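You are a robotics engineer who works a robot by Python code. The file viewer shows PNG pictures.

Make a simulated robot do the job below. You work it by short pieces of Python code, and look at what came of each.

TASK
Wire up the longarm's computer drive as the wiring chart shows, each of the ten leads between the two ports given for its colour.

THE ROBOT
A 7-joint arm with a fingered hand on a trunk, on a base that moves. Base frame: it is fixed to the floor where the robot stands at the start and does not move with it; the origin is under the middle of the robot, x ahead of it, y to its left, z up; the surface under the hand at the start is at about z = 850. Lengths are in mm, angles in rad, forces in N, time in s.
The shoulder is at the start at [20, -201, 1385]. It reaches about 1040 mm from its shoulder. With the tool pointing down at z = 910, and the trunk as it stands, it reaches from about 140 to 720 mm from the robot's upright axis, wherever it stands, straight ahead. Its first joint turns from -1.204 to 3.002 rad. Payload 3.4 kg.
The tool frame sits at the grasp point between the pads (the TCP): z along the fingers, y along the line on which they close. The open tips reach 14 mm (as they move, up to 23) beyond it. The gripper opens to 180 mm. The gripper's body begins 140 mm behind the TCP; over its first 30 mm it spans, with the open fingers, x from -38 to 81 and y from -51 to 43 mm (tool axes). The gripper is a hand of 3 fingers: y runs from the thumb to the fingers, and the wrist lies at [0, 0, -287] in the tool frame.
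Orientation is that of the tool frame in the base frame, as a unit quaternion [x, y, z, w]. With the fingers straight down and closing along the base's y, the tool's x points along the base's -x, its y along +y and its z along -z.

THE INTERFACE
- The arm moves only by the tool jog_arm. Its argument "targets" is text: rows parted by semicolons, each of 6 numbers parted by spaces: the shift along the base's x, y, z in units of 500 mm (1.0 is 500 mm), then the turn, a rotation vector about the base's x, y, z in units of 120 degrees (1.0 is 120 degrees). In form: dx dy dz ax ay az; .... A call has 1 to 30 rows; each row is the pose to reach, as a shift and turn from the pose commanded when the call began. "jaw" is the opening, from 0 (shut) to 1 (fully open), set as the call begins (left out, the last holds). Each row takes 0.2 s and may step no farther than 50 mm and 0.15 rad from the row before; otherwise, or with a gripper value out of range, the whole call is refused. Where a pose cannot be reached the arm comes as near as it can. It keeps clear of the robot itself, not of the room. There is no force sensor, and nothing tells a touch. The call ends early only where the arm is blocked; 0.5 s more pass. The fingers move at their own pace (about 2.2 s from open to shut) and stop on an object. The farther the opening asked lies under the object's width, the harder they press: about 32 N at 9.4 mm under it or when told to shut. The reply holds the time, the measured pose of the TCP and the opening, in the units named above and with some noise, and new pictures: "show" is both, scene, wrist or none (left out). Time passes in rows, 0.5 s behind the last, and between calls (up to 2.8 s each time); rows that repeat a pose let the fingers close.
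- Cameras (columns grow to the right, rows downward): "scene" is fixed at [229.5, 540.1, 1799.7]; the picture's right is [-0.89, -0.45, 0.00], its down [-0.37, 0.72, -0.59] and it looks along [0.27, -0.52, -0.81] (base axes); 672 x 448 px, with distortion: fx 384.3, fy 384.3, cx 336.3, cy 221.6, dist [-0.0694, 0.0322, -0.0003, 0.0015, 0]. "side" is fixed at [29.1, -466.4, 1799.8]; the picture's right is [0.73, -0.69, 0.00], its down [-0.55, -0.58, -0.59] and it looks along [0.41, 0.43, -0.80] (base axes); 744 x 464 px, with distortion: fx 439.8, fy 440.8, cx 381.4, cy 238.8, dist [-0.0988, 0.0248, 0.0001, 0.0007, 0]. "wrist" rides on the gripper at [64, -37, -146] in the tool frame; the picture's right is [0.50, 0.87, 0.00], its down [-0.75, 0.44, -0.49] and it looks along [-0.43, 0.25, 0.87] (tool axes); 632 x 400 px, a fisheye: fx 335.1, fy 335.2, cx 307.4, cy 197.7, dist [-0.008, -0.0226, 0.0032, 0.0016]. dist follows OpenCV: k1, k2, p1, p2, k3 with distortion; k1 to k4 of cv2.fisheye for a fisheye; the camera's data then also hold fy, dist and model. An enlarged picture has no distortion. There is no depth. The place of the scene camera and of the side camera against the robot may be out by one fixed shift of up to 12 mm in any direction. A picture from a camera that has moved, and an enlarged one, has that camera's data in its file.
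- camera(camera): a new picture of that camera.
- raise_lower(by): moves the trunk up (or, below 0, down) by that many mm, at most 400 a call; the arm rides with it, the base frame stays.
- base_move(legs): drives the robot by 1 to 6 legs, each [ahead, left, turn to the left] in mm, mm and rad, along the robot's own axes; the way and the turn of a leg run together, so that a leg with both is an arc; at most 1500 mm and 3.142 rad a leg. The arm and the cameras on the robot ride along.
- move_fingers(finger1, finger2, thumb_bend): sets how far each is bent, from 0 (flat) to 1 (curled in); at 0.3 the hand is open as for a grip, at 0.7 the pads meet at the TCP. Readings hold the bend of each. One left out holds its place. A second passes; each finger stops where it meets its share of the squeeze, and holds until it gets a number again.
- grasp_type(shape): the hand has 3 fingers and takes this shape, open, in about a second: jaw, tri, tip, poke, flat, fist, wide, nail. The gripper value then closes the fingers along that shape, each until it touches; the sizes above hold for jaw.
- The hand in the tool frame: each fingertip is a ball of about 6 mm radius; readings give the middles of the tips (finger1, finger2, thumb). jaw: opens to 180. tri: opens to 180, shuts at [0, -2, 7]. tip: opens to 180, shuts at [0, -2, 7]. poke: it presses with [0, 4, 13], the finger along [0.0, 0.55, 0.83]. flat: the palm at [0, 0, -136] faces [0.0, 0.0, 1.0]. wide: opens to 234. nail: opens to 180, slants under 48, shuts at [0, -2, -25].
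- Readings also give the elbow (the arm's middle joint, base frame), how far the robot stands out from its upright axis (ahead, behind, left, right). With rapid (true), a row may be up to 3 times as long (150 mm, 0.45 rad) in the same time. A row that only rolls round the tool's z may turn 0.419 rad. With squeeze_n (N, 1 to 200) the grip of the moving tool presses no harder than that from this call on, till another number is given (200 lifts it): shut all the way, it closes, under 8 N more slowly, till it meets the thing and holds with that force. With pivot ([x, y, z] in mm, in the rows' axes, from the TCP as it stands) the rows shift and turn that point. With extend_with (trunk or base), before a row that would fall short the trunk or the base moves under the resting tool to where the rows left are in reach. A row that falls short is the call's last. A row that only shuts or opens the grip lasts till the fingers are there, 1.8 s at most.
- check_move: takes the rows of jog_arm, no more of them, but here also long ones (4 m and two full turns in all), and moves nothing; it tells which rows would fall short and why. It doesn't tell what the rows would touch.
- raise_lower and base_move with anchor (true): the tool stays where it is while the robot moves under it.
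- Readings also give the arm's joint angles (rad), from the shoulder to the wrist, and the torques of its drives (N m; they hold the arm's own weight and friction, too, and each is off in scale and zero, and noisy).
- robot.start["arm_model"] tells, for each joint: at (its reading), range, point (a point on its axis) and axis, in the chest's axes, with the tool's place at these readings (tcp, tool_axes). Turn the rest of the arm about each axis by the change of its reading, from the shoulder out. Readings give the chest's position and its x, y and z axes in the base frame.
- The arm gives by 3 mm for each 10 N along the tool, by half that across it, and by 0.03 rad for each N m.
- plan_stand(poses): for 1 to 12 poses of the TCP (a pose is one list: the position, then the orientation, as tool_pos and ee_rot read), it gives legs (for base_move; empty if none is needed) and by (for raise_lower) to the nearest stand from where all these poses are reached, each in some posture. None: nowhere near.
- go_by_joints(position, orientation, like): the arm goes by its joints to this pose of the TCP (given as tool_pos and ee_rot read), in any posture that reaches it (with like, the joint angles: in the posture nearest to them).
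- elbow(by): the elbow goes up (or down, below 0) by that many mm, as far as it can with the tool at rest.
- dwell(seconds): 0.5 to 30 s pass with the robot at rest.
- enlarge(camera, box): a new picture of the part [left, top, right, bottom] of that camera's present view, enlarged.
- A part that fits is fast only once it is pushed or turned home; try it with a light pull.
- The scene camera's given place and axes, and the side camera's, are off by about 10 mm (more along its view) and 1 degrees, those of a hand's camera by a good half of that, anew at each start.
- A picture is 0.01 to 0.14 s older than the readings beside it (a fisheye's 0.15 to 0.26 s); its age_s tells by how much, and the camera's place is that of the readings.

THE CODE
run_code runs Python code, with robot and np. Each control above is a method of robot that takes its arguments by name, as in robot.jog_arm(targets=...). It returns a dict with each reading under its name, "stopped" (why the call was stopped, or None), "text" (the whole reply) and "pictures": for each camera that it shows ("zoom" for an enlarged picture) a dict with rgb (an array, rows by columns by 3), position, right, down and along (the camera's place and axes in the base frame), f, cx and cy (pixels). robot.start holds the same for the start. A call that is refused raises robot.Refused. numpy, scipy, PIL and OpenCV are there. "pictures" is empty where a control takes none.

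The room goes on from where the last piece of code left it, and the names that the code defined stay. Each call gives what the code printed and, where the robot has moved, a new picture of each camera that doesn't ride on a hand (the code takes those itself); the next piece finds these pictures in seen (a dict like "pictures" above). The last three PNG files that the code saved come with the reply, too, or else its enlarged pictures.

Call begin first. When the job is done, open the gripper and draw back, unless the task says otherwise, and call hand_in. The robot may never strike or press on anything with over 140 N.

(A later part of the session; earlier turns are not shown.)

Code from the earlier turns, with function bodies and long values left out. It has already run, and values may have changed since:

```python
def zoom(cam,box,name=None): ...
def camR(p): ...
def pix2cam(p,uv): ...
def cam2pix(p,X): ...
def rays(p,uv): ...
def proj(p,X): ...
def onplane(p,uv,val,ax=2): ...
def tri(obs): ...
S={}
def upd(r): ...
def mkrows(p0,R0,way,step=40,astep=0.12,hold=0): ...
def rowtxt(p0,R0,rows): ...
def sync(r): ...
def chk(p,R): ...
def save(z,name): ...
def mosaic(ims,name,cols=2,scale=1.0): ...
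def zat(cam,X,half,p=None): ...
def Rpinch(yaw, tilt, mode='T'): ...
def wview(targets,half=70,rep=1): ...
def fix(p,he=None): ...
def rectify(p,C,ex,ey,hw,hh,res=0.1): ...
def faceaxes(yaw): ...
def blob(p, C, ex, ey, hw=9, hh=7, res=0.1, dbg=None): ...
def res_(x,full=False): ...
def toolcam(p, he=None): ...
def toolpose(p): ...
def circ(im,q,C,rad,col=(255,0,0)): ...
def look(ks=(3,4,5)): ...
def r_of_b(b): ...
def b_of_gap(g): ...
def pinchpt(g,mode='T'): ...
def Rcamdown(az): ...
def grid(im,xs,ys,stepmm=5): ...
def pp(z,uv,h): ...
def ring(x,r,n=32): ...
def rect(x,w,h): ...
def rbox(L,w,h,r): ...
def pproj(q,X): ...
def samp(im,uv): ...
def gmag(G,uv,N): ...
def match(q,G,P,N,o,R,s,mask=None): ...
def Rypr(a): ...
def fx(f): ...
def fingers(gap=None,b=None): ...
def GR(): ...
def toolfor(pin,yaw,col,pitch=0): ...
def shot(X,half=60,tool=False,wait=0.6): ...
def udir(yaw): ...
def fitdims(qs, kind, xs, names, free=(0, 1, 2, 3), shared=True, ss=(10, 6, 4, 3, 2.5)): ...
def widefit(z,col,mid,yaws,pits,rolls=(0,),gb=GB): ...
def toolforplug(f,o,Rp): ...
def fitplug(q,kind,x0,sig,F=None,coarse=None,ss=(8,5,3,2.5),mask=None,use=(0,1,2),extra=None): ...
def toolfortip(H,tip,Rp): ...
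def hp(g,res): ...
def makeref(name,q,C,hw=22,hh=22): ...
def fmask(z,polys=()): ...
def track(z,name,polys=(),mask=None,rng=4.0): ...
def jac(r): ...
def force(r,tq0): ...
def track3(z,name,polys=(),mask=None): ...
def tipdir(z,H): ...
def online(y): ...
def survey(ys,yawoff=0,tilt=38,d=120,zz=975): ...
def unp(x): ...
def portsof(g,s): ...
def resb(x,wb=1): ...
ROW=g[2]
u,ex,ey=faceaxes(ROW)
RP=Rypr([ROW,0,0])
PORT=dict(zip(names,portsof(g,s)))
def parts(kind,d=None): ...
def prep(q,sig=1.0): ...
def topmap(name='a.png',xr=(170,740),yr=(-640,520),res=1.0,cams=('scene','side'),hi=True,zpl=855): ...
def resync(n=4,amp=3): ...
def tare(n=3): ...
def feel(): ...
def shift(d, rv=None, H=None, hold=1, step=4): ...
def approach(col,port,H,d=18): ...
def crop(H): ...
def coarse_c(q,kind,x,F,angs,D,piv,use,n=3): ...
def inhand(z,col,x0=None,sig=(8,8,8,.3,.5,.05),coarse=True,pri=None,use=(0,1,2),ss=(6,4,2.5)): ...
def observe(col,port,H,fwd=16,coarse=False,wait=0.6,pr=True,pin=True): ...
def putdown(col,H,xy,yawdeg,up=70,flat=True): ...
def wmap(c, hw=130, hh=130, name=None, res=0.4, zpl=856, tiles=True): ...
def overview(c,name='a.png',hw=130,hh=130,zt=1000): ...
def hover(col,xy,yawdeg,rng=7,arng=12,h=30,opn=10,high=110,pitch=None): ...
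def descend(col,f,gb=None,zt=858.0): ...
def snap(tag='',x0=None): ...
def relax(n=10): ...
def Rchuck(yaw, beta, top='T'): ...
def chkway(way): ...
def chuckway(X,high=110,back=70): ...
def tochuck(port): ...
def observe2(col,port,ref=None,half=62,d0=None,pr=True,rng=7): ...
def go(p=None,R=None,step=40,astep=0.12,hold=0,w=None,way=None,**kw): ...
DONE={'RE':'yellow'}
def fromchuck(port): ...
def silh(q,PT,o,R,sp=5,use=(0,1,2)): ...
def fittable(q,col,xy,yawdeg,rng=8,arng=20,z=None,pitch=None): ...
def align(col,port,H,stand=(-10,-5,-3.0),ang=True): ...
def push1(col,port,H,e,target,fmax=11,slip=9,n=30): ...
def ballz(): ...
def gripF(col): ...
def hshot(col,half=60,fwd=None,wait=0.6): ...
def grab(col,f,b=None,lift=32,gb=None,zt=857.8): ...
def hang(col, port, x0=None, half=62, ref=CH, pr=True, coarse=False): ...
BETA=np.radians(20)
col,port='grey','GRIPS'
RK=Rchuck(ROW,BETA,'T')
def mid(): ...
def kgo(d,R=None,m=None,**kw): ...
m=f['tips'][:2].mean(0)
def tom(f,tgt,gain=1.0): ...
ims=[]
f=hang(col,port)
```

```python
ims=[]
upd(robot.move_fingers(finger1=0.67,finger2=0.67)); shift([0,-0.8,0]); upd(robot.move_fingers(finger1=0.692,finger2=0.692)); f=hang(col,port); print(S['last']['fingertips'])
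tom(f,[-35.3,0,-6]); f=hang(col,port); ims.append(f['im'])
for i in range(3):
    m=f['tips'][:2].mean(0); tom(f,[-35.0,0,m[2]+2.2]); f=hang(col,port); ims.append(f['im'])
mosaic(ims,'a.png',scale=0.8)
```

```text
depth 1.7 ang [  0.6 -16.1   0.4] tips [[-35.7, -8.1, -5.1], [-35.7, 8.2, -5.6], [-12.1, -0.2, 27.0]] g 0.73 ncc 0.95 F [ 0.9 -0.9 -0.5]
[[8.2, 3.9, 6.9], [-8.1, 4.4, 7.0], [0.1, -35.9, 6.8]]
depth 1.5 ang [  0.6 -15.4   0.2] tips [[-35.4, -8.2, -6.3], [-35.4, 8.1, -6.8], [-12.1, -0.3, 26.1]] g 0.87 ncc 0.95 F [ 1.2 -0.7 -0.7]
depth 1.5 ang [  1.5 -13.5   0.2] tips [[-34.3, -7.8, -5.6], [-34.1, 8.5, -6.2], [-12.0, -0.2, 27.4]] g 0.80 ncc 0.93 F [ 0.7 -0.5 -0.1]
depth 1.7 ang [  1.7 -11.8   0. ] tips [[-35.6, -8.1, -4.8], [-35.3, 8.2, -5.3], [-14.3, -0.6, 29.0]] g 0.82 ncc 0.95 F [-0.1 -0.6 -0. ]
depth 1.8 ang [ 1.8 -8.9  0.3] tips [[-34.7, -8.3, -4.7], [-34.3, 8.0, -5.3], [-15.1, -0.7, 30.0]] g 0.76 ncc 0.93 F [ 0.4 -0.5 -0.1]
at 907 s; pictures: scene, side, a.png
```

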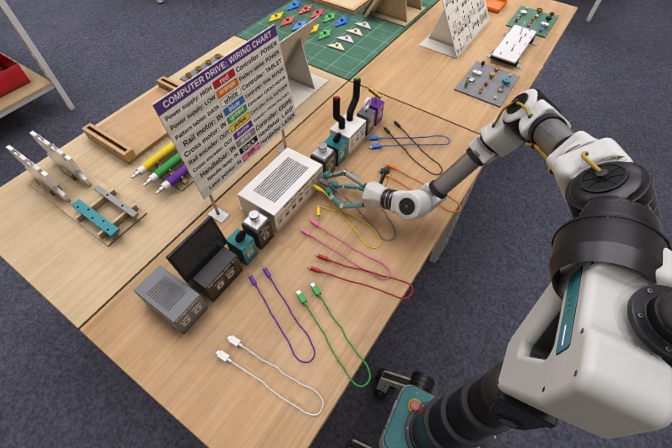

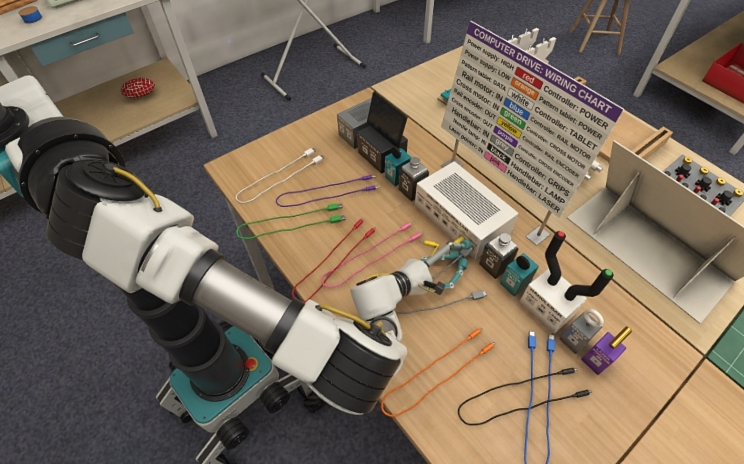

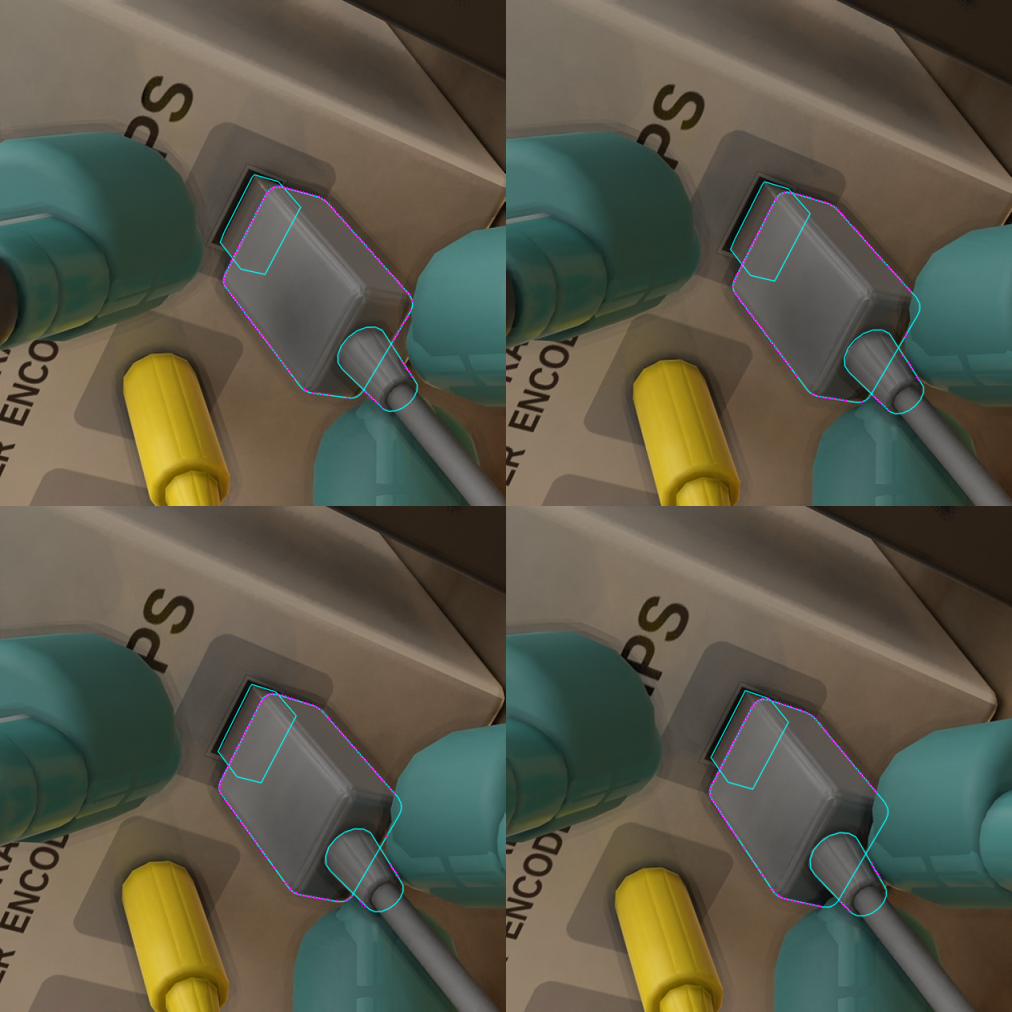

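```python
ims=[]
for i in range(4):
    m=f['tips'][:2].mean(0); dz=np.clip(-np.radians(f['ang'][1])*42,-2,2.4); dy=np.clip(np.radians(f['ang'][0])*42*0.6,-1,1)
    if abs(dz)<0.5 and abs(dy)<0.3: break
    tom(f,[-34.6,m[1]+dy,m[2]+dz]); f=hang(col,port)
ims.append(f['im'])
t=f['tips'][2]; r0=-S['last']['fingertips'][2][1]; rn=r0-(t[2]-13)/np.cos(BETA); bt=0.5+(54.0-rn)/228; print(r0,rn,bt)
mosaic(ims,'a.png',cols=1)
```

```text
depth 1.9 ang [ 1.3 -5.6  1.3] tips [[-35.1, -8.4, -4.6], [-34.8, 7.8, -5.4], [-17.6, -0.1, 31.1]] g 0.69 ncc 0.94 F [-0.1 -0.6  0. ]
depth 1.3 ang [ 1.4 -0.8  5.3] tips [[-33.2, -7.4, -6.7], [-33.0, 7.2, -6.6], [-19.1, 3.1, 30.9]] g 0.80 ncc 0.95 F [3.2 0.2 0.3]
depth 1.3 ang [0.4 2.1 7.5] tips [[-32.2, -8.1, -6.7], [-33.0, 7.1, -7.1], [-21.1, 4.7, 30.6]] g 0.81 ncc 0.96 F [ 1.   0.2 -0. ]
depth 4.9 ang [-4.6 -5.3  6.9] tips [[-39.2, -9.9, -2.7], [-39.9, 4.2, -3.3], [-22.3, 2.3, 33.1]] g 0.40 ncc 0.97 F [ 0.1 -0.2 -0. ]
35.9 14.553070511569388 0.6730128486334677
at 913 s; pictures: scene, side, a.png
```

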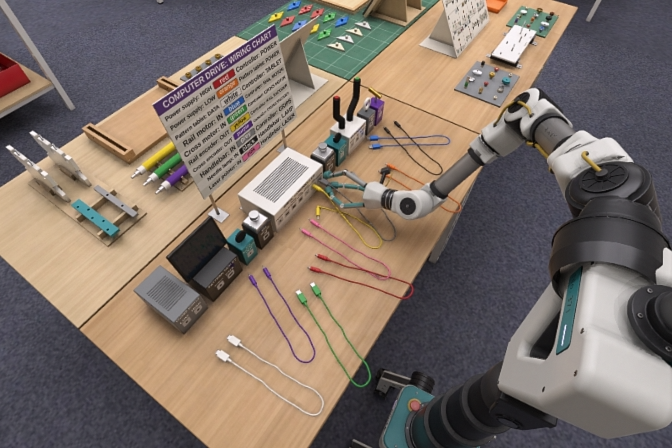

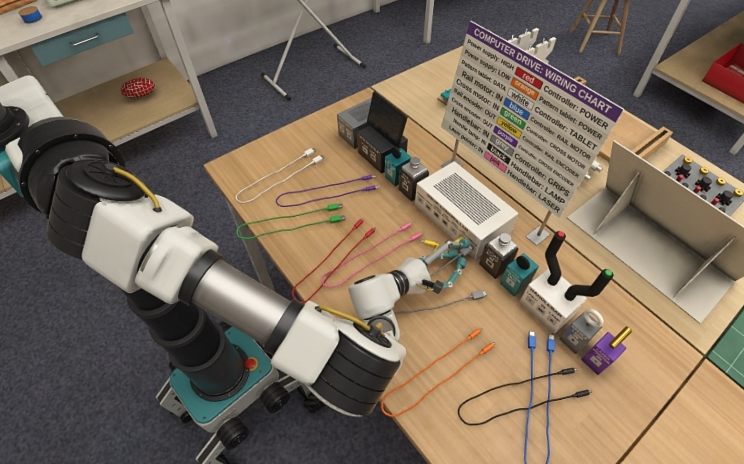

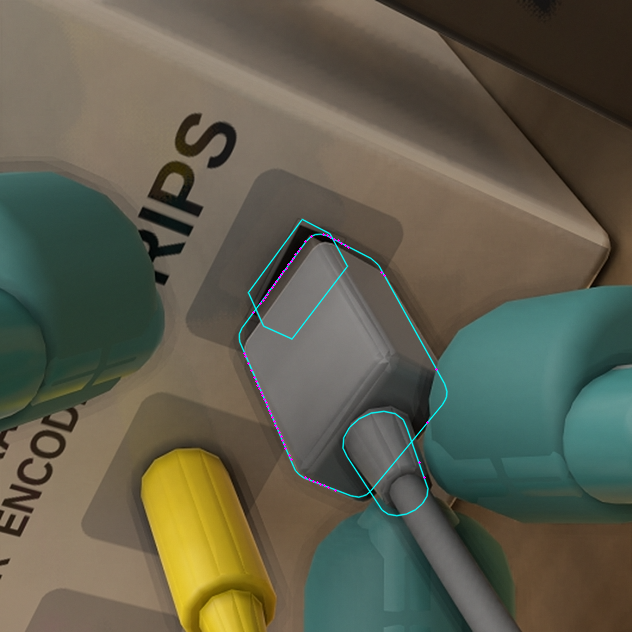

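```python
f=hang(col,port,[-7.7,0,0,0,0,np.radians(7)],half=50,coarse=True)
z2=zat('scene',PORT['GRIPS']-14*u,16); z3=zat('side',PORT['GRIPS']-14*u,18)
mosaic([f['im'],f['z'],z2,z3],'a.png')
```

```text
depth 1.0 ang [-0.  -0.9  7.7] tips [[-35.5, -7.0, -6.3], [-35.1, 7.0, -7.1], [-20.9, 4.8, 30.6]] g 0.87 ncc 0.96 F [-0.2 -0.5 -0. ]
at 913 s; pictures: scene, side, a.png
```

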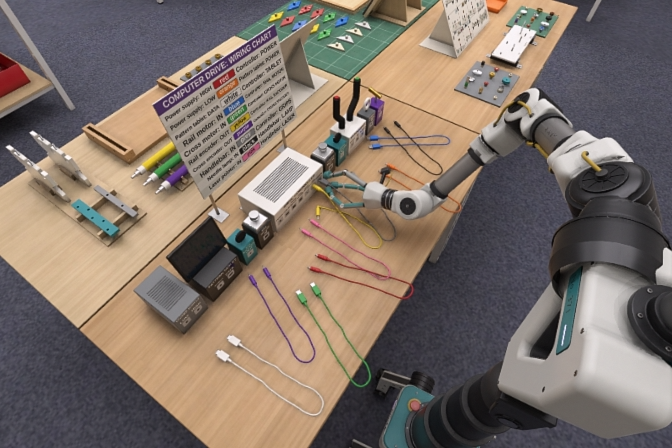

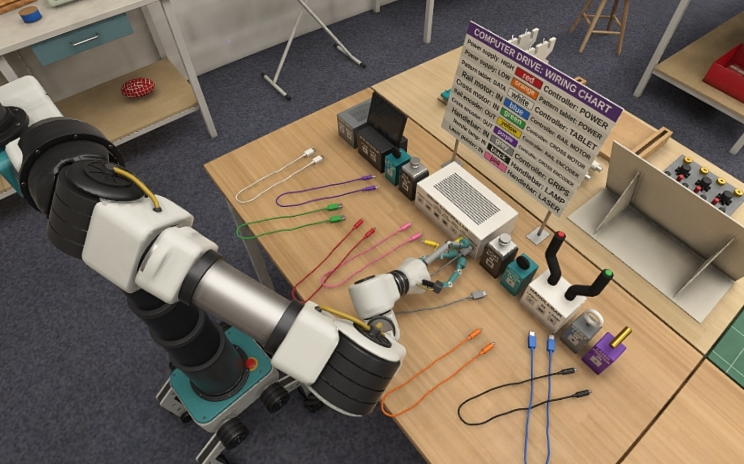

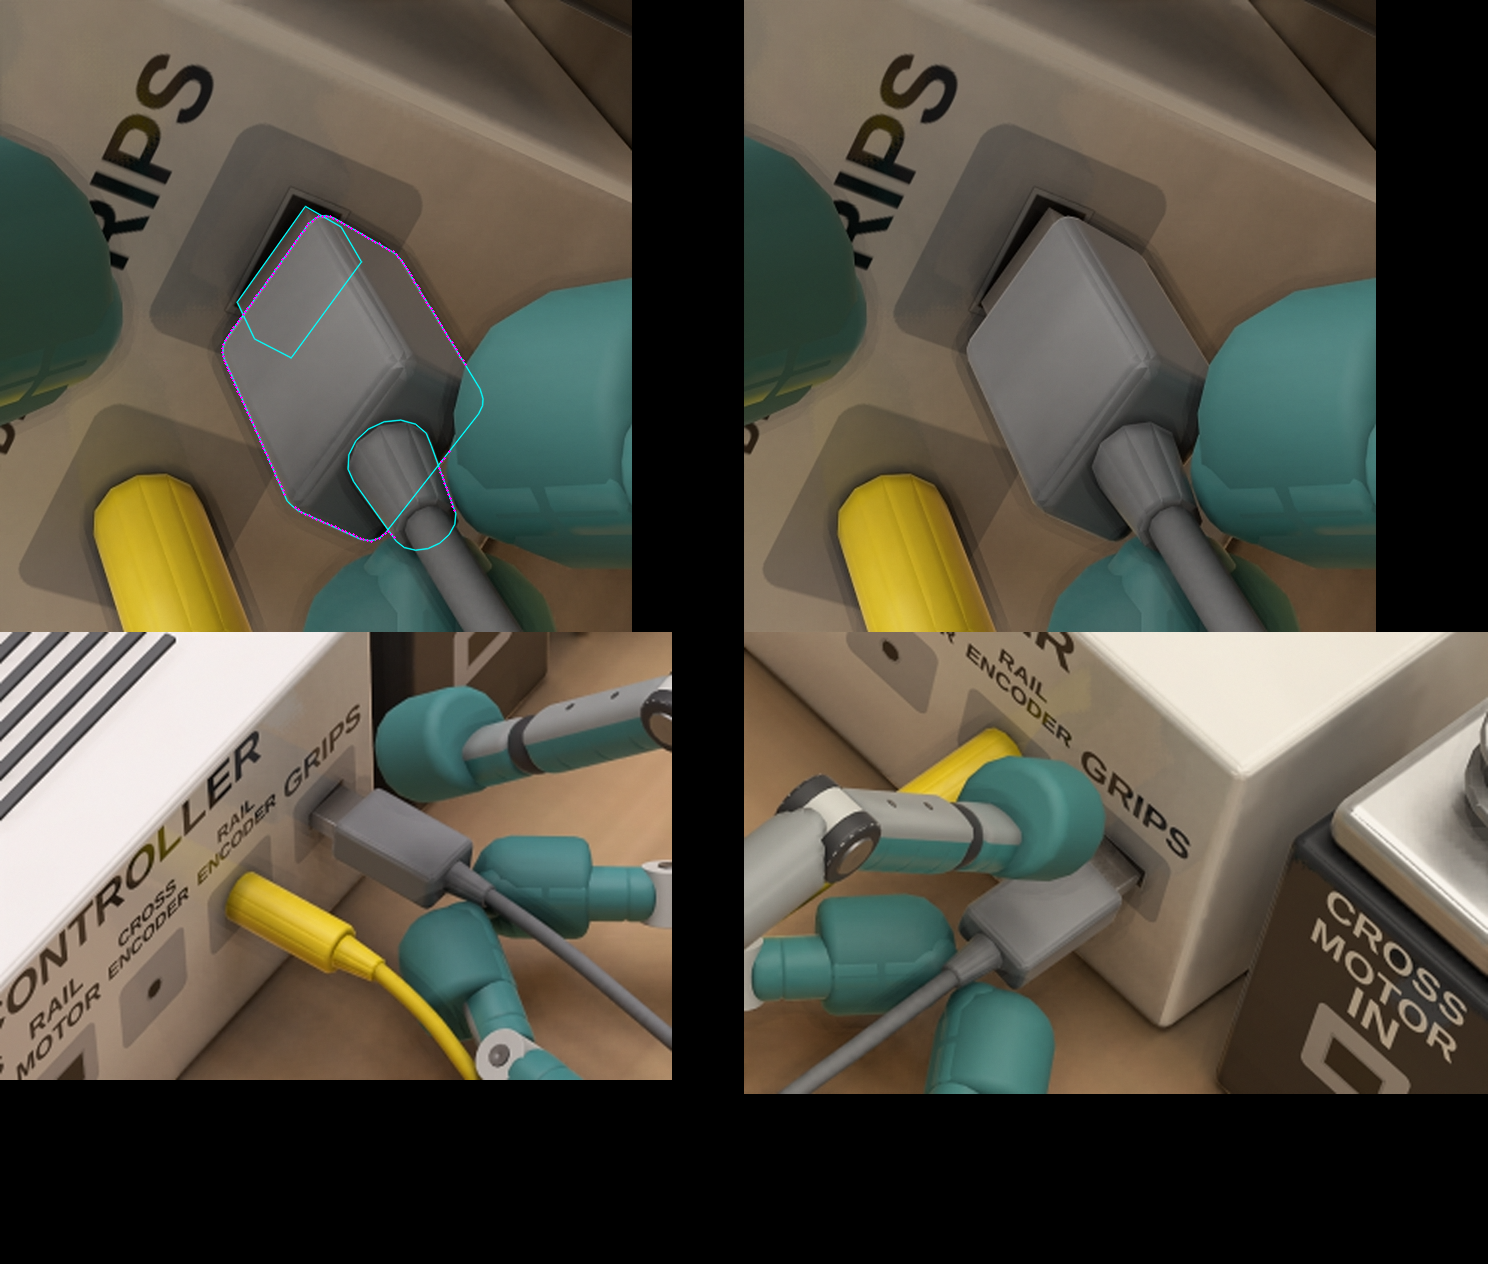

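```python
ims=[]
upd(robot.move_fingers(thumb_bend=0.665)); f=hang(col,port,half=50); ims.append(f['im']); print(S['last']['fingertips'])
for i in range(3):
    shift([1,0,0]); f=hang(col,port,half=50); ims.append(f['im']); print(S['last']['fingertips'])
mosaic(ims,'a.png',scale=0.8)
```

```text
depth 1.0 ang [ 0.  -0.8  7.5] tips [[-35.4, -6.9, -6.3], [-35.0, 7.1, -7.2], [-29.1, 2.4, 11.0]] g 0.56 ncc 0.95 F [ 0.5 -0.3 -0.3]
[[7.0, 4.9, 7.0], [-7.0, 3.9, 7.0], [-0.1, -14.5, 6.3]]
depth 1.0 ang [ 0.  -0.9  7.5] tips [[-35.5, -6.9, -6.3], [-35.1, 7.1, -7.1], [-29.1, 2.4, 11.0]] g 0.56 ncc 0.96 F [-0.2 -0.5 -0. ]
[[7.0, 4.9, 7.0], [-7.0, 3.9, 7.0], [-0.1, -14.5, 6.3]]
depth 2.4 ang [-3.4 -4.8  7.2] tips [[-35.6, -8.9, -4.3], [-36.5, 6.6, -4.0], [-28.2, 0.8, 13.9]] g 0.27 ncc 0.94 F [ 0.7 -0.  -0.2]
[[7.0, 6.2, 7.5], [-8.4, 4.3, 6.5], [-0.1, -14.5, 6.3]]
depth 1.7 ang [-0.9 -0.5  4.9] tips [[-32.7, -8.0, -6.0], [-34.3, 8.8, -7.0], [-27.7, 2.0, 11.3]] g 0.50 ncc 0.95 F [ 1.  -0.5  0.6]
[[8.4, 4.2, 7.9], [-8.4, 4.3, 6.5], [-0.1, -14.5, 6.3]]
at 919 s; pictures: scene, side, a.png
```

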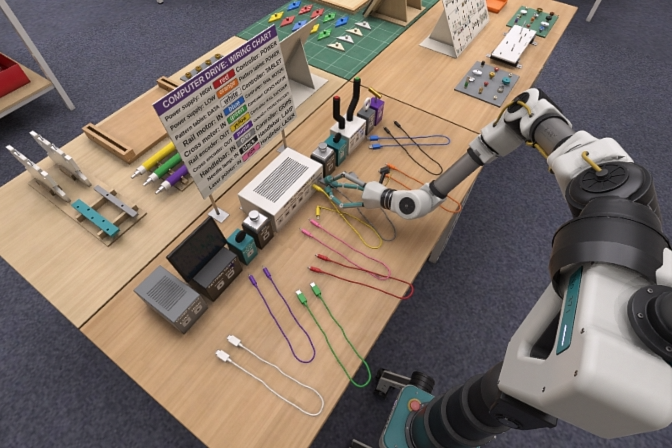

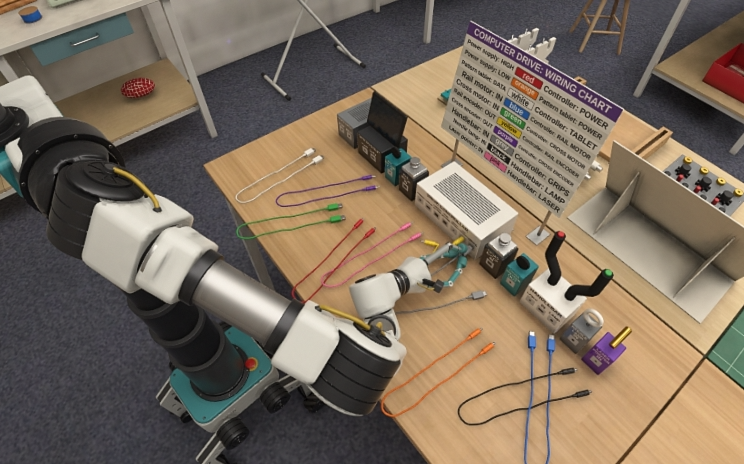

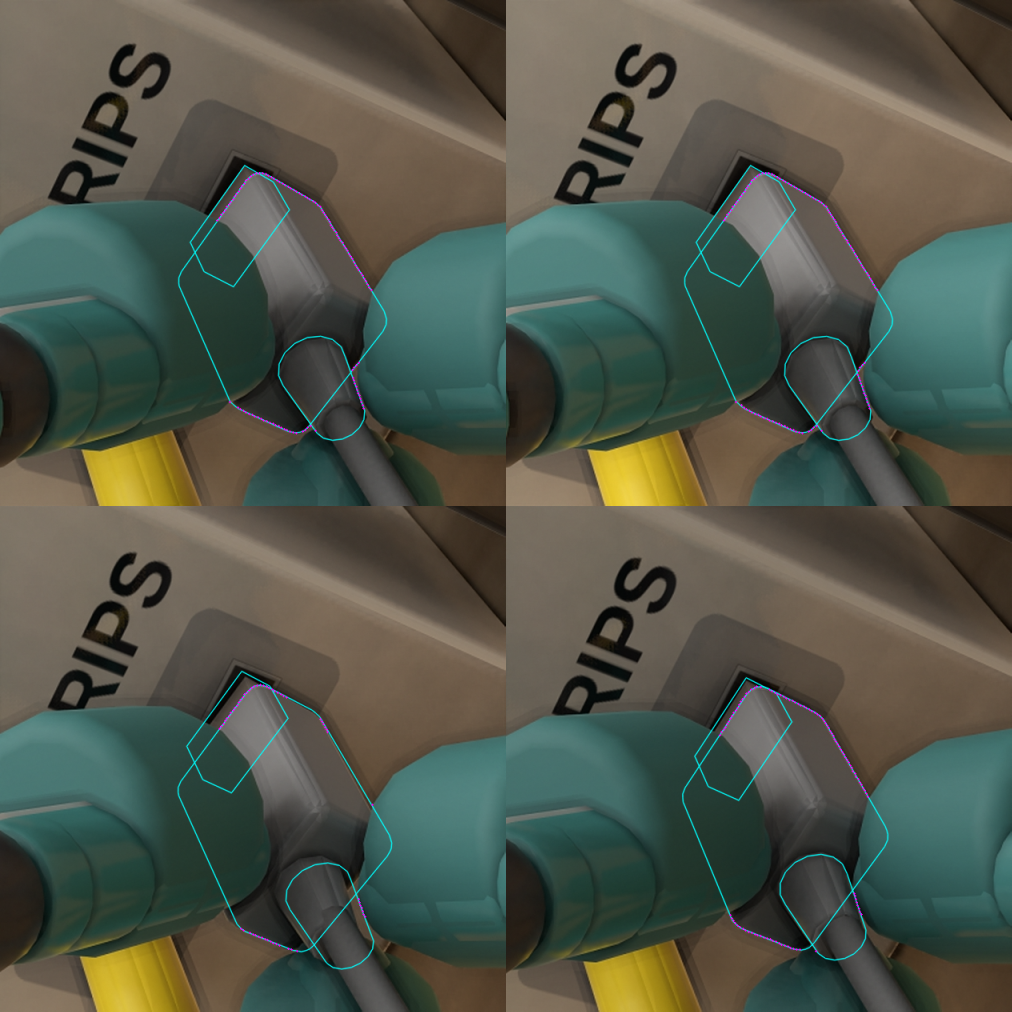

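```python
ims=[]
for i in range(12):
    shift([1,0,0]); x=S['hx'].copy(); x[1:5]*=0.5; x[5]*=0.7; f=hang(col,port,x,half=50,coarse=True); ims.append(f['im'][100:560,100:560])
    if f['F'][0]>18 or abs(f['ang'][1])>9 or f['depth']>8: break
print(S['last']['fingertips'])
mosaic(ims,'a.png',cols=4,scale=0.8)
```

```text
depth 1.9 ang [0.8 0.2 2.8] tips [[-33.7, -7.2, -6.8], [-33.9, 9.5, -6.4], [-26.3, 1.9, 11.4]] g 0.49 ncc 0.95 F [ 3.4 -0.4 -0.3]
depth 2.4 ang [-0.9  0.7 -0.4] tips [[-33.7, -6.2, -6.7], [-33.9, 11.3, -5.5], [-26.5, 1.1, 11.8]] g 0.51 ncc 0.95 F [ 3.  -0.1  0.3]
depth 2.4 ang [-0.7  0.7 -1.5] tips [[-33.2, -6.1, -6.8], [-34.3, 10.3, -7.1], [-26.0, 0.8, 11.8]] g 0.50 ncc 0.94 F [ 3.6 -0.5  0.5]
depth 2.8 ang [-0.9  0.2 -2.3] tips [[-34.2, -7.0, -7.0], [-34.5, 10.2, -6.7], [-25.9, 0.4, 12.0]] g 0.49 ncc 0.95 F [ 4.6 -0.3  0.4]
depth -1.3 ang [ 5.4  5.9 -2.7] tips [[-27.9, -1.4, -10.4], [-26.9, 12.4, -8.8], [-22.8, 4.8, 7.1]] g 0.37 ncc 0.95 F [7.  0.3 0.9]
depth 4.2 ang [ 0.3  0.6 -2.3] tips [[-32.7, -6.0, -7.7], [-32.4, 8.8, -6.6], [-24.8, 2.1, 10.3]] g 0.48 ncc 0.93 F [7.  0.1 0.4]
depth 4.2 ang [ 0.   0.5 -2.1] tips [[-32.4, -6.8, -7.4], [-31.9, 8.4, -6.6], [-24.5, 1.5, 10.6]] g 0.47 ncc 0.95 F [8.4 0.  0.5]
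depth 4.1 ang [ 0.1  0.7 -2. ] tips [[-32.3, -6.8, -7.4], [-31.8, 8.4, -6.6], [-24.4, 1.5, 10.5]] g 0.46 ncc 0.94 F [ 7.4 -0.   0.9]
depth 4.0 ang [-0.7 -5.2 -0.3] tips [[-31.4, -5.2, -5.2], [-30.4, 8.9, -4.9], [-22.4, 0.9, 13.1]] g 0.47 ncc 0.95 F [8.7 0.2 1.9]
depth 4.2 ang [-1.8 -3.4 -0.2] tips [[-31.7, -5.7, -8.0], [-31.2, 8.2, -8.1], [-23.7, 1.0, 12.1]] g 0.46 ncc 0.95 F [10.4 -0.3  1.4]
depth 6.7 ang [ 1.9 -1.3 -1. ] tips [[-31.4, -6.8, -8.3], [-32.6, 7.7, -6.9], [-24.3, 1.6, 10.1]] g 0.47 ncc 0.94 F [10.4  0.8  1.4]
depth 7.6 ang [-3.  -3.8 -0.4] tips [[-32.3, -6.4, -9.1], [-31.6, 8.2, -7.2], [-22.6, 0.6, 10.2]] g 0.48 ncc 0.94 F [ 8.2 -0.6 -0.1]
[[6.9, 6.6, 6.4], [-7.6, 4.4, 7.0], [0.2, -15.1, 7.6]]
at 935 s; pictures: scene, side, a.png
```

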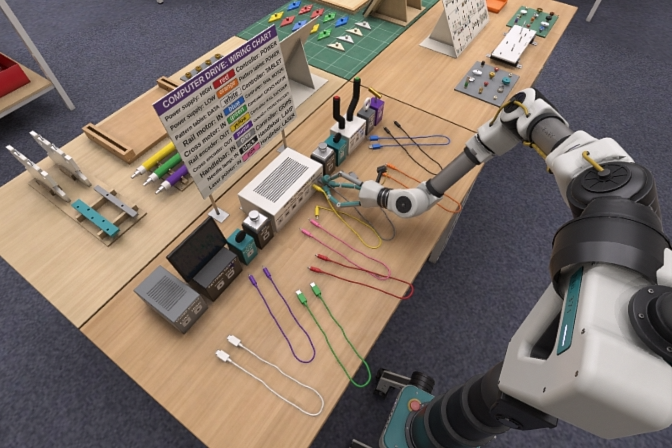

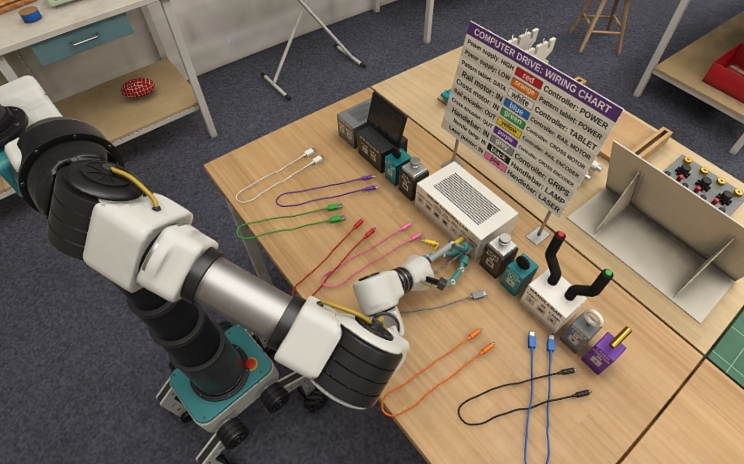

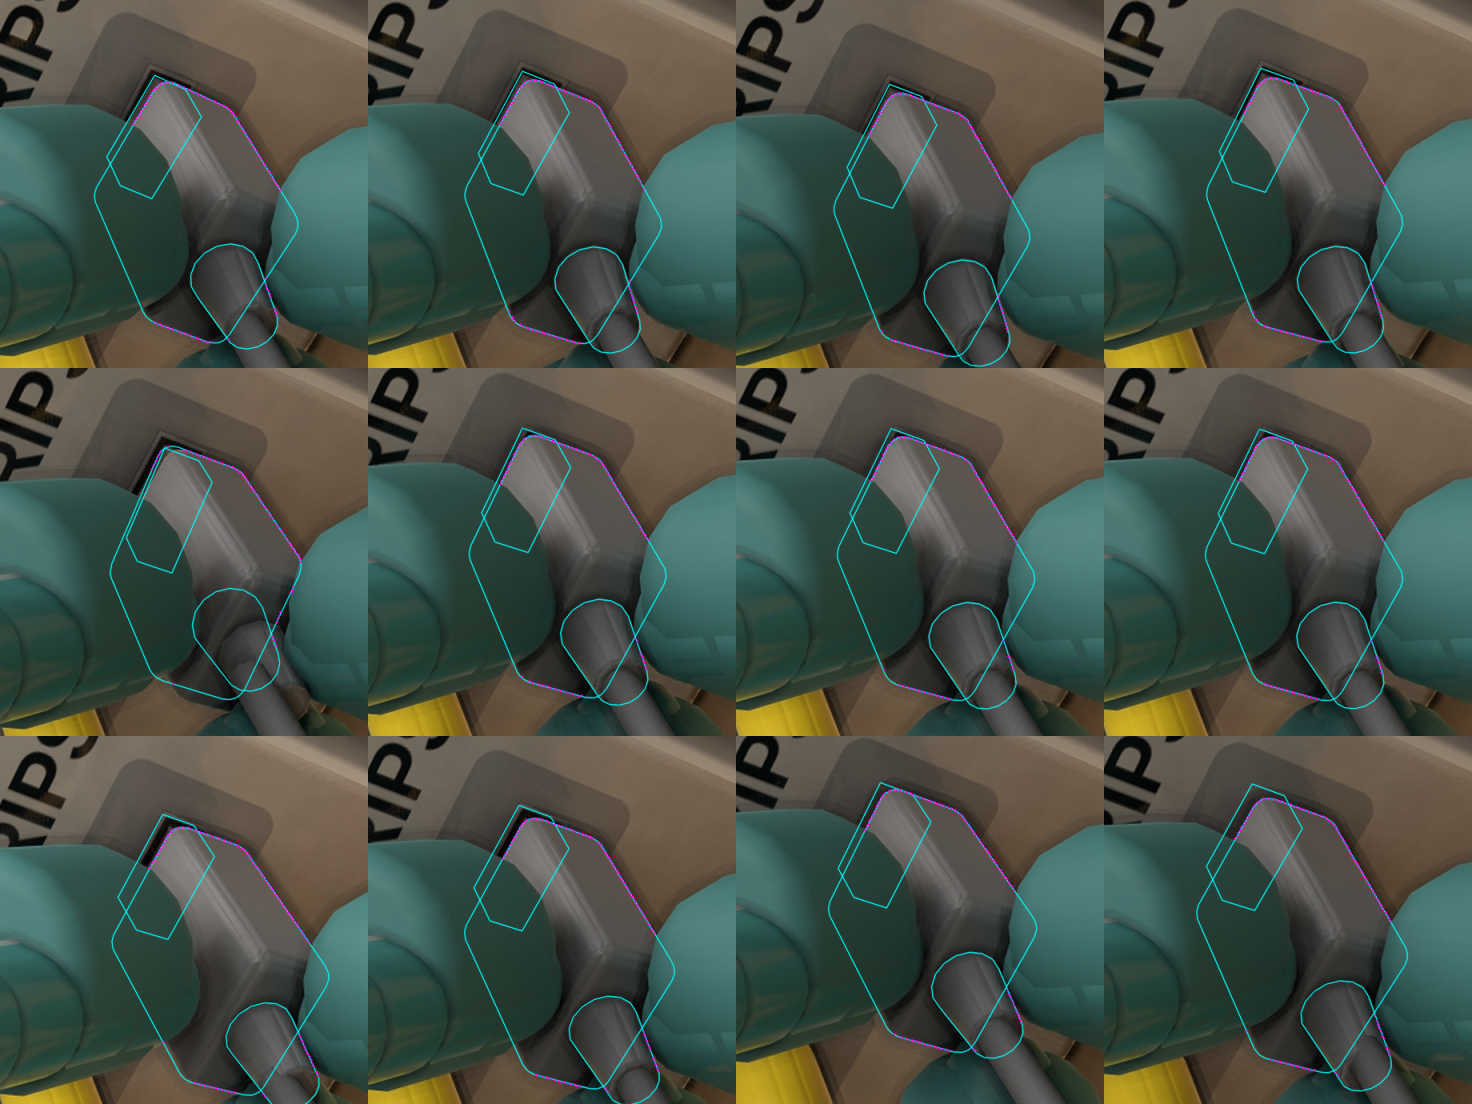

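```python
ims=[]
for i in range(8):
    shift([1,0,0]); x=S['hx'].copy(); x[1:5]*=0.5; x[5]*=0.7; f=hang(col,port,x,half=50,coarse=True); ims.append(f['im'][100:560,100:560])
    if f['F'][0]>19 or abs(f['ang'][1])>9 or f['tips'][:2,2].mean()<-10.5: break
print(S['last']['fingertips'])
z2=zat('scene',PORT['GRIPS']-14*u,16)
mosaic(ims,'a.png',cols=4,scale=0.8); save(z2['rgb'],'b.png')
```

```text
depth 8.6 ang [ 1.2 -2.7 -1.2] tips [[-31.1, -6.8, -6.7], [-32.9, 8.0, -7.9], [-23.7, 2.1, 10.5]] g 0.47 ncc 0.94 F [11.3 -0.5  0.6]
depth 8.8 ang [ 0.4 -2.  -1.4] tips [[-30.8, -6.8, -6.9], [-32.7, 7.9, -8.0], [-23.7, 2.1, 10.5]] g 0.47 ncc 0.94 F [10.8 -0.6  0.7]
depth 9.1 ang [-0.9 -0.1 -1.9] tips [[-29.9, -4.6, -9.9], [-32.0, 7.6, -7.3], [-22.5, 1.5, 10.7]] g 0.51 ncc 0.93 F [11.  -0.1  1. ]
depth 9.1 ang [-0.9  0.  -1.9] tips [[-30.0, -4.5, -10.1], [-31.3, 8.0, -7.4], [-22.7, 1.5, 10.5]] g 0.50 ncc 0.94 F [11.7 -0.3  0.7]
depth 9.4 ang [-0.3  2.4 -2.1] tips [[-23.6, -6.1, -11.4], [-23.5, 11.6, -8.8], [-16.9, 0.7, 9.3]] g 0.56 ncc 0.92 F [ 5.1 -1.1 -0.9]
depth 9.2 ang [-0.4  3.4 -1.9] tips [[-22.1, -6.3, -9.0], [-21.9, 16.2, -5.1], [-15.9, 0.7, 9.7]] g 0.56 ncc 0.91 F [ 5.1  0.3 -0.3]
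depth 9.3 ang [-0.5  3.3 -2. ] tips [[-22.1, -6.4, -9.0], [-22.0, 16.2, -5.0], [-15.9, 0.6, 9.8]] g 0.56 ncc 0.90 F [ 4.9  0.2 -0.2]
depth 9.3 ang [-0.1  2.4 -2.5] tips [[-21.9, -6.4, -8.9], [-21.6, 16.2, -4.8], [-15.4, 0.4, 9.8]] g 0.55 ncc 0.90 F [ 7.6 -0.1 -1.4]
[[7.3, 4.4, 8.2], [-15.4, 1.4, 7.6], [-0.4, -15.1, 8.8]]
at 946 s; pictures: scene, side, a.png, b.png
```

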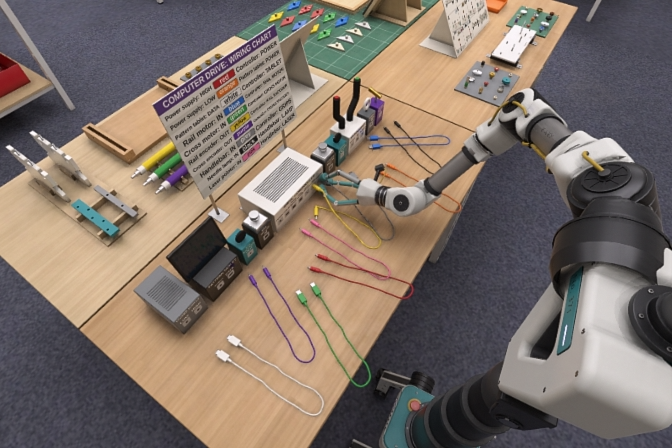

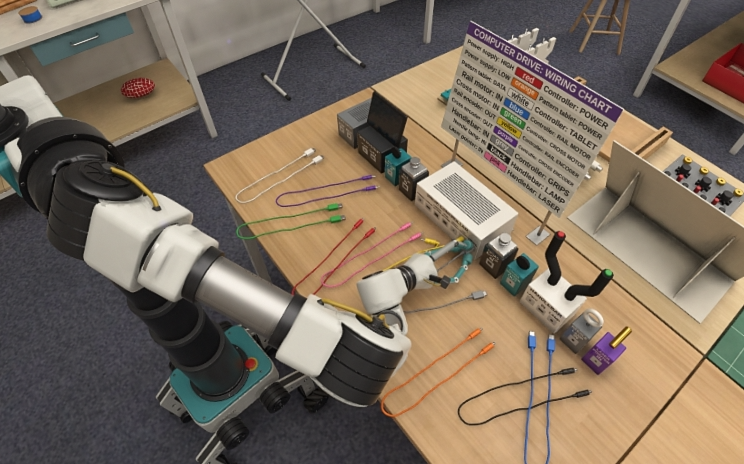

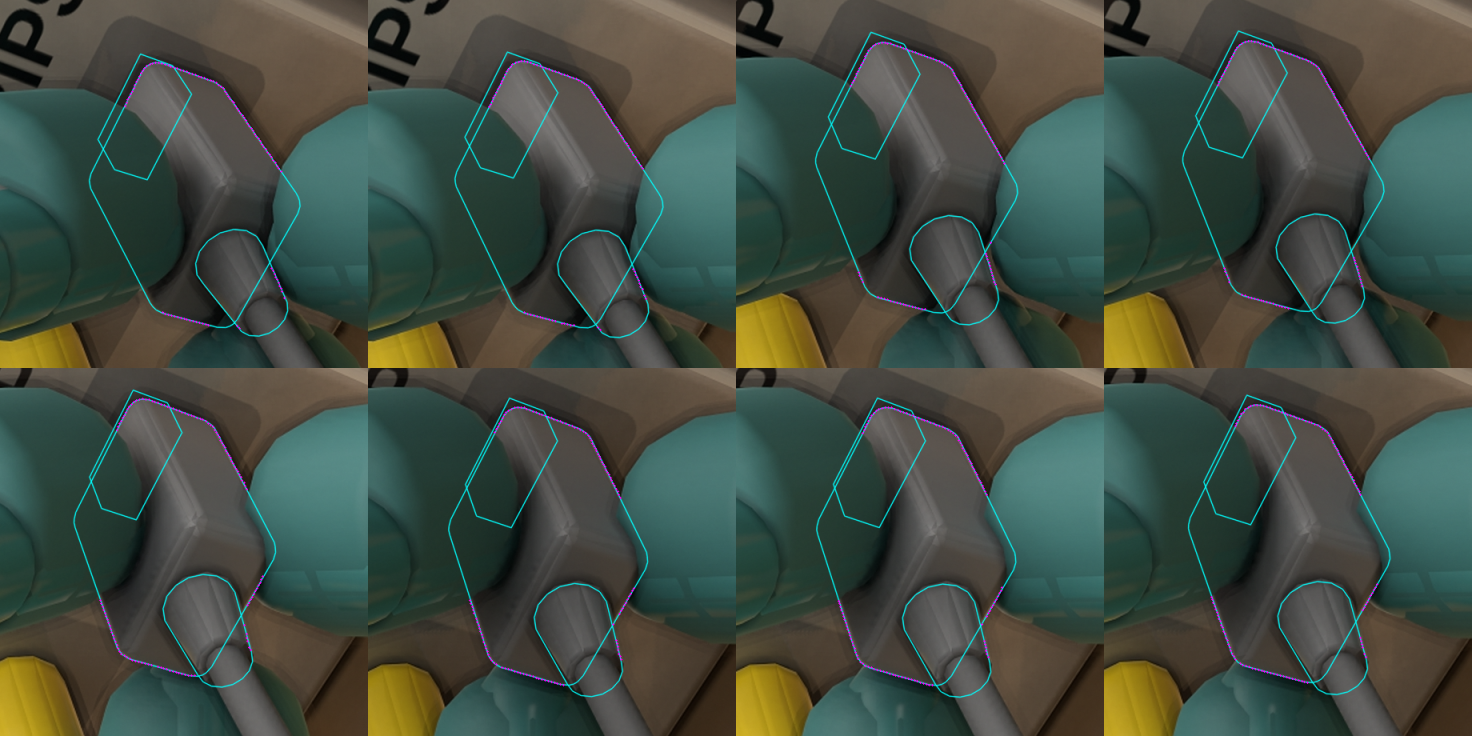

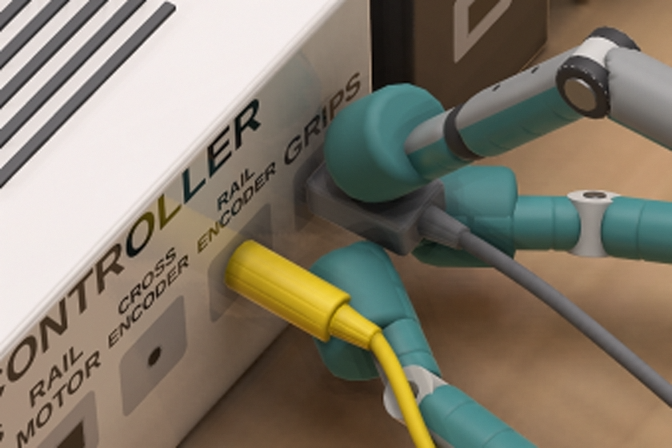

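```python
shift([-1.5,0,0]); upd(robot.move_fingers(finger1=0.645,finger2=0.645,thumb_bend=0.6))
shift([-22,0,4],step=5); shift([-4,0,12])
f=hang(col,port,[0,0,0,0,0,0],half=50,coarse=True); print(f['x'])
z2=zat('scene',PORT['GRIPS']-14*u+[0,12,0],16); z3=zat('side',PORT['GRIPS']-14*u,18)
mosaic([f['im'],z2,z3],'a.png',cols=3,scale=0.75)
```

```text
depth 9.0 ang [ 0.7  2.7 -1.6] tips [[-48.5, -14.3, 0.3], [-49.6, 18.6, 1.4], [-37.1, 0.4, 38.0]] g 0.92 ncc 0.96 F [-0.8 -0.   0.5]
[ 0.    0.12  0.12  0.01  0.05 -0.03]
at 951 s; pictures: scene, side, a.png
```

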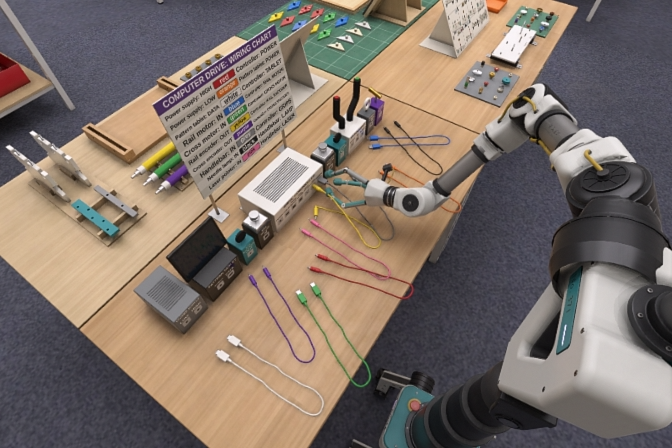

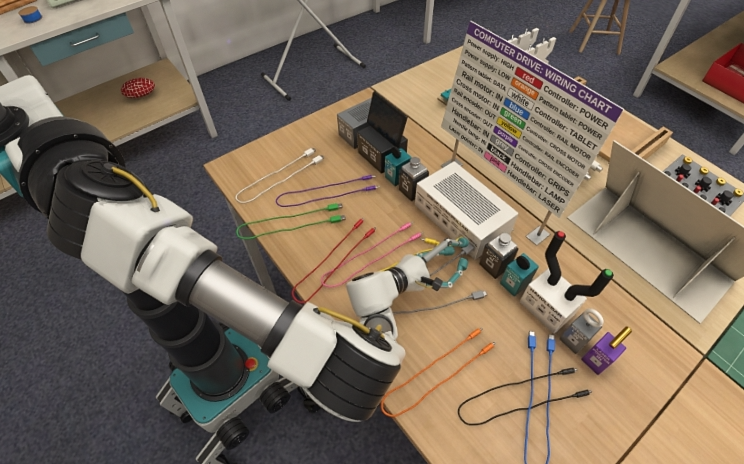

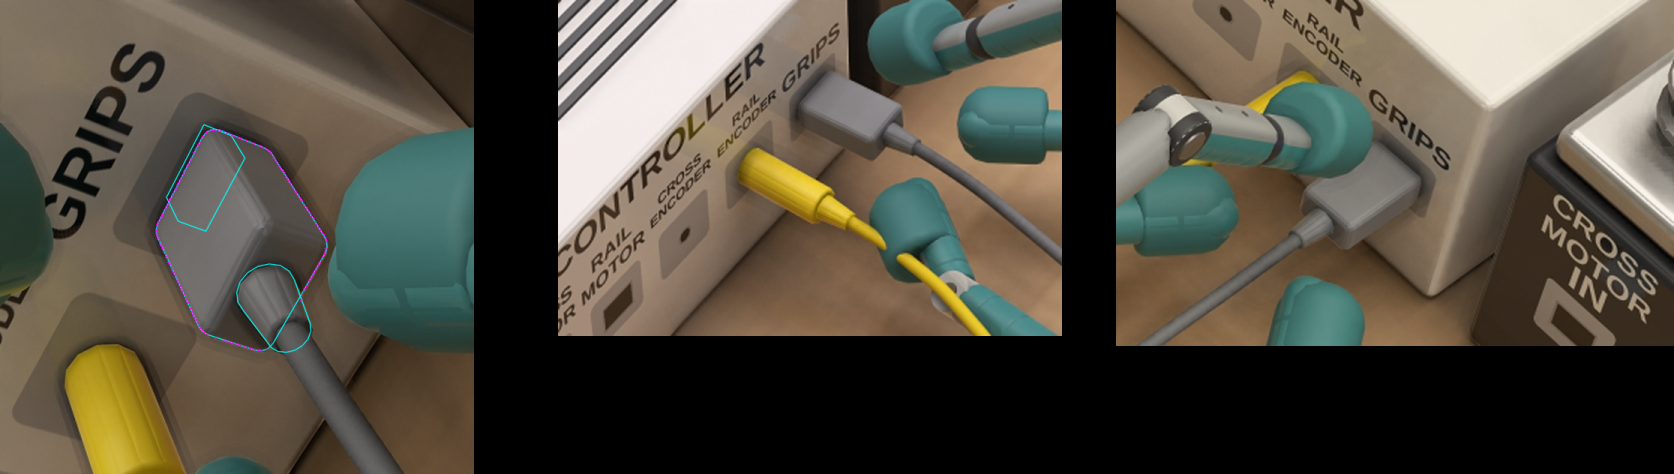

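```python
DONE['GRIPS']='grey'
shift([0,-4,14]); upd(robot.move_fingers(finger1=0.69,finger2=0.69)); shift([-10,-10,25],step=4)
z2=zat('scene',PORT['GRIPS']-40*u+[0,12,10],30)
upd(robot.move_fingers(finger1=0.705,finger2=0.705,thumb_bend=0.70)); print(S['last']['fingertips'])
z3=zat('side',PORT['GRIPS']-40*u+[0,12,10],34)
mosaic([z2,z3],'a.png')
```

```text
[[6.9, 3.6, 8.4], [-6.2, 4.0, 7.0], [0.6, -7.4, 8.0]]
at 956 s; pictures: scene, side, a.png
```

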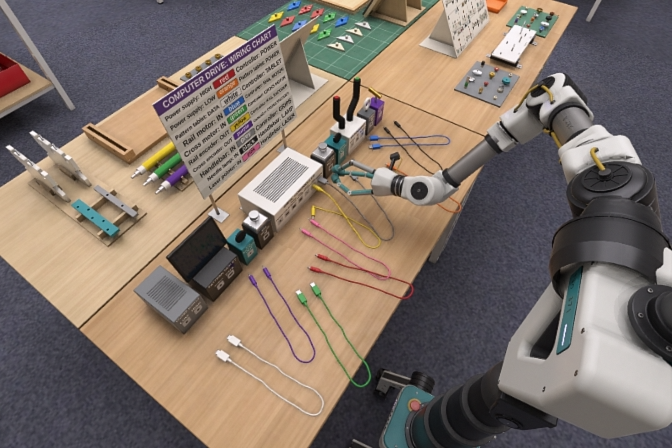

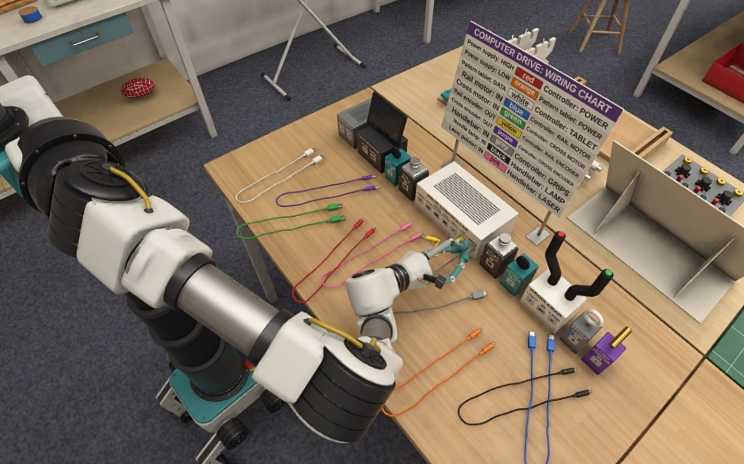

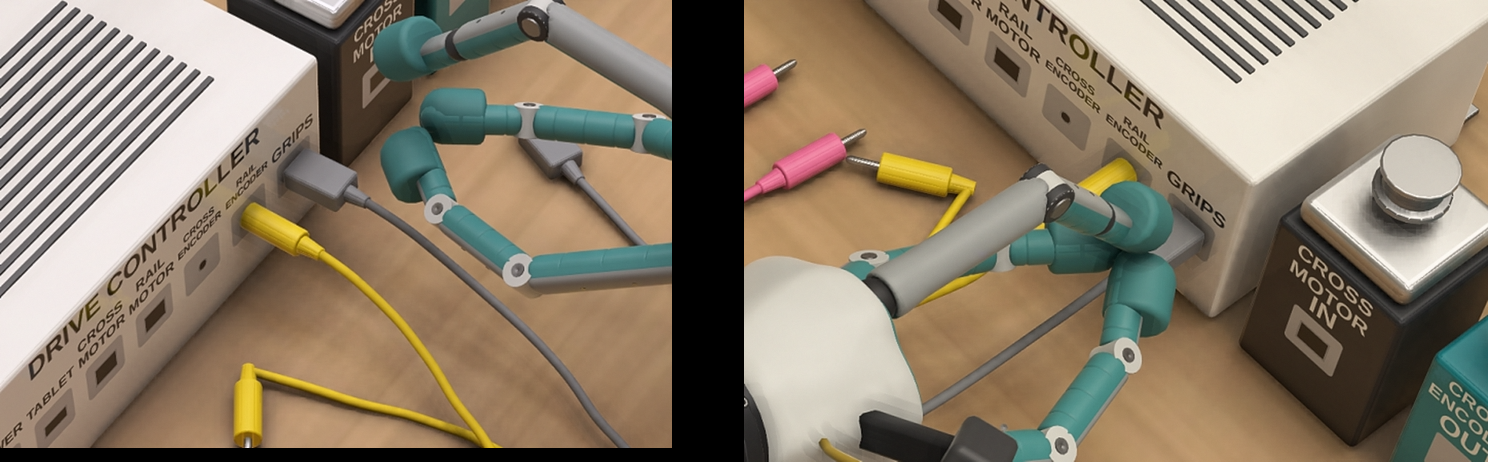

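```python
def seat(col,port,fmax=18,zz=5.5,n=16,x0=None,step=1.5):
    ims=[]; x0=np.array(S['hx'] if x0 is None else x0,float)
    kgo([x0[0]-28-13,0,zz+9],step=12,hold=1); tare(2); f=hang(col,port,x0,half=55,coarse=True); d0=f['depth']
    m=RP.inv().apply(toolpose(f['z'])[0]+toolpose(f['z'])[1].apply(mid())-f['X'])
    shift([f['x'][0]-28-8-m[0],-m[1],zz-m[2]]); 
    for i in range(n):
        x=S['hx'].copy(); x[1:5]*=0.5; f=hang(col,port,x,half=55,coarse=True); ims.append(f['im'][100:560,100:560])
        if f['F'][0]>fmax or f['tips'][:2,0].mean()>-25: break
        shift([step,0,0])
    relax(); shift([-10,0,8]); x=S['hx'].copy(); x[1:5]*=0.5; f=hang(col,port,x,half=55,coarse=True); ims.append(f['im'][100:560,100:560])
    mosaic([ims[0],ims[-2],ims[-1]],'a.png',cols=3); return f
f=seat(col,port)
```

```text
depth 8.7 ang [-0.1  6.6 -1.9] tips [[-40.3, -6.7, 10.1], [-41.8, 6.4, 10.5], [-38.1, -0.8, 21.1]] g 0.33 ncc 0.96 F [ 0.3 -0.  -0.2]
depth 8.8 ang [-2.1  1.4 -2.1] tips [[-35.4, -6.6, 5.4], [-35.7, 5.8, 6.0], [-32.2, -1.2, 15.2]] g 0.28 ncc 0.95 F [-0.2 -0.2 -0.2]
depth 8.8 ang [-0.4 -0.4 -1.6] tips [[-35.4, -5.6, 6.5], [-35.2, 6.5, 7.2], [-30.2, -0.7, 16.2]] g 0.22 ncc 0.93 F [ 1.1 -0.1 -0.6]
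depth 4.6 ang [ 8.6 10.1 -2.2] tips [[-31.7, 0.3, 0.2], [-29.7, 12.2, 1.3], [-27.6, 4.2, 10.8]] g 0.22 ncc 0.95 F [ 2.8  0.2 -0.3]
depth 5.0 ang [ 8.4  8.8 -2.2] tips [[-30.9, 0.4, 0.6], [-29.2, 10.9, 1.6], [-28.3, 4.5, 11.3]] g 0.23 ncc 0.95 F [ 7.7  0.1 -2.2]
depth 8.8 ang [-0.5 -2.3 -1.4] tips [[-33.5, -5.3, 6.9], [-33.4, 5.4, 7.5], [-29.7, -0.5, 17.0]] g 0.23 ncc 0.95 F [ 9.5 -0.2 -2.7]
depth 8.8 ang [-0.6 -2.6 -1.1] tips [[-33.7, -4.2, 7.3], [-33.4, 6.2, 7.5], [-29.1, -0.2, 17.1]] g 0.23 ncc 0.95 F [12.4  0.6 -2.7]
depth 8.7 ang [-0.7 -2.1 -1. ] tips [[-34.1, -5.3, 6.9], [-33.8, 5.1, 7.0], [-29.6, -1.2, 16.7]] g 0.22 ncc 0.95 F [14.2  0.7 -3.4]
depth 8.7 ang [-0.8 -1.4 -1. ] tips [[-33.3, -5.1, 6.6], [-33.6, 4.9, 6.8], [-29.3, -0.7, 16.3]] g 0.22 ncc 0.95 F [17.2  0.6 -3.9]
depth 8.7 ang [-0.9 -1.2 -1.1] tips [[-33.1, -4.1, 6.3], [-33.6, 5.5, 6.3], [-29.3, -0.8, 16.2]] g 0.22 ncc 0.94 F [18.8  0.1 -4.4]
depth 8.8 ang [-0.6 -0.5 -1.2] tips [[-45.0, -6.2, 14.1], [-44.7, 5.8, 14.3], [-42.1, -1.1, 24.0]] g 0.32 ncc 0.96 F [-0.2 -0.1  0. ]
at 976 s; pictures: scene, side, a.png
```

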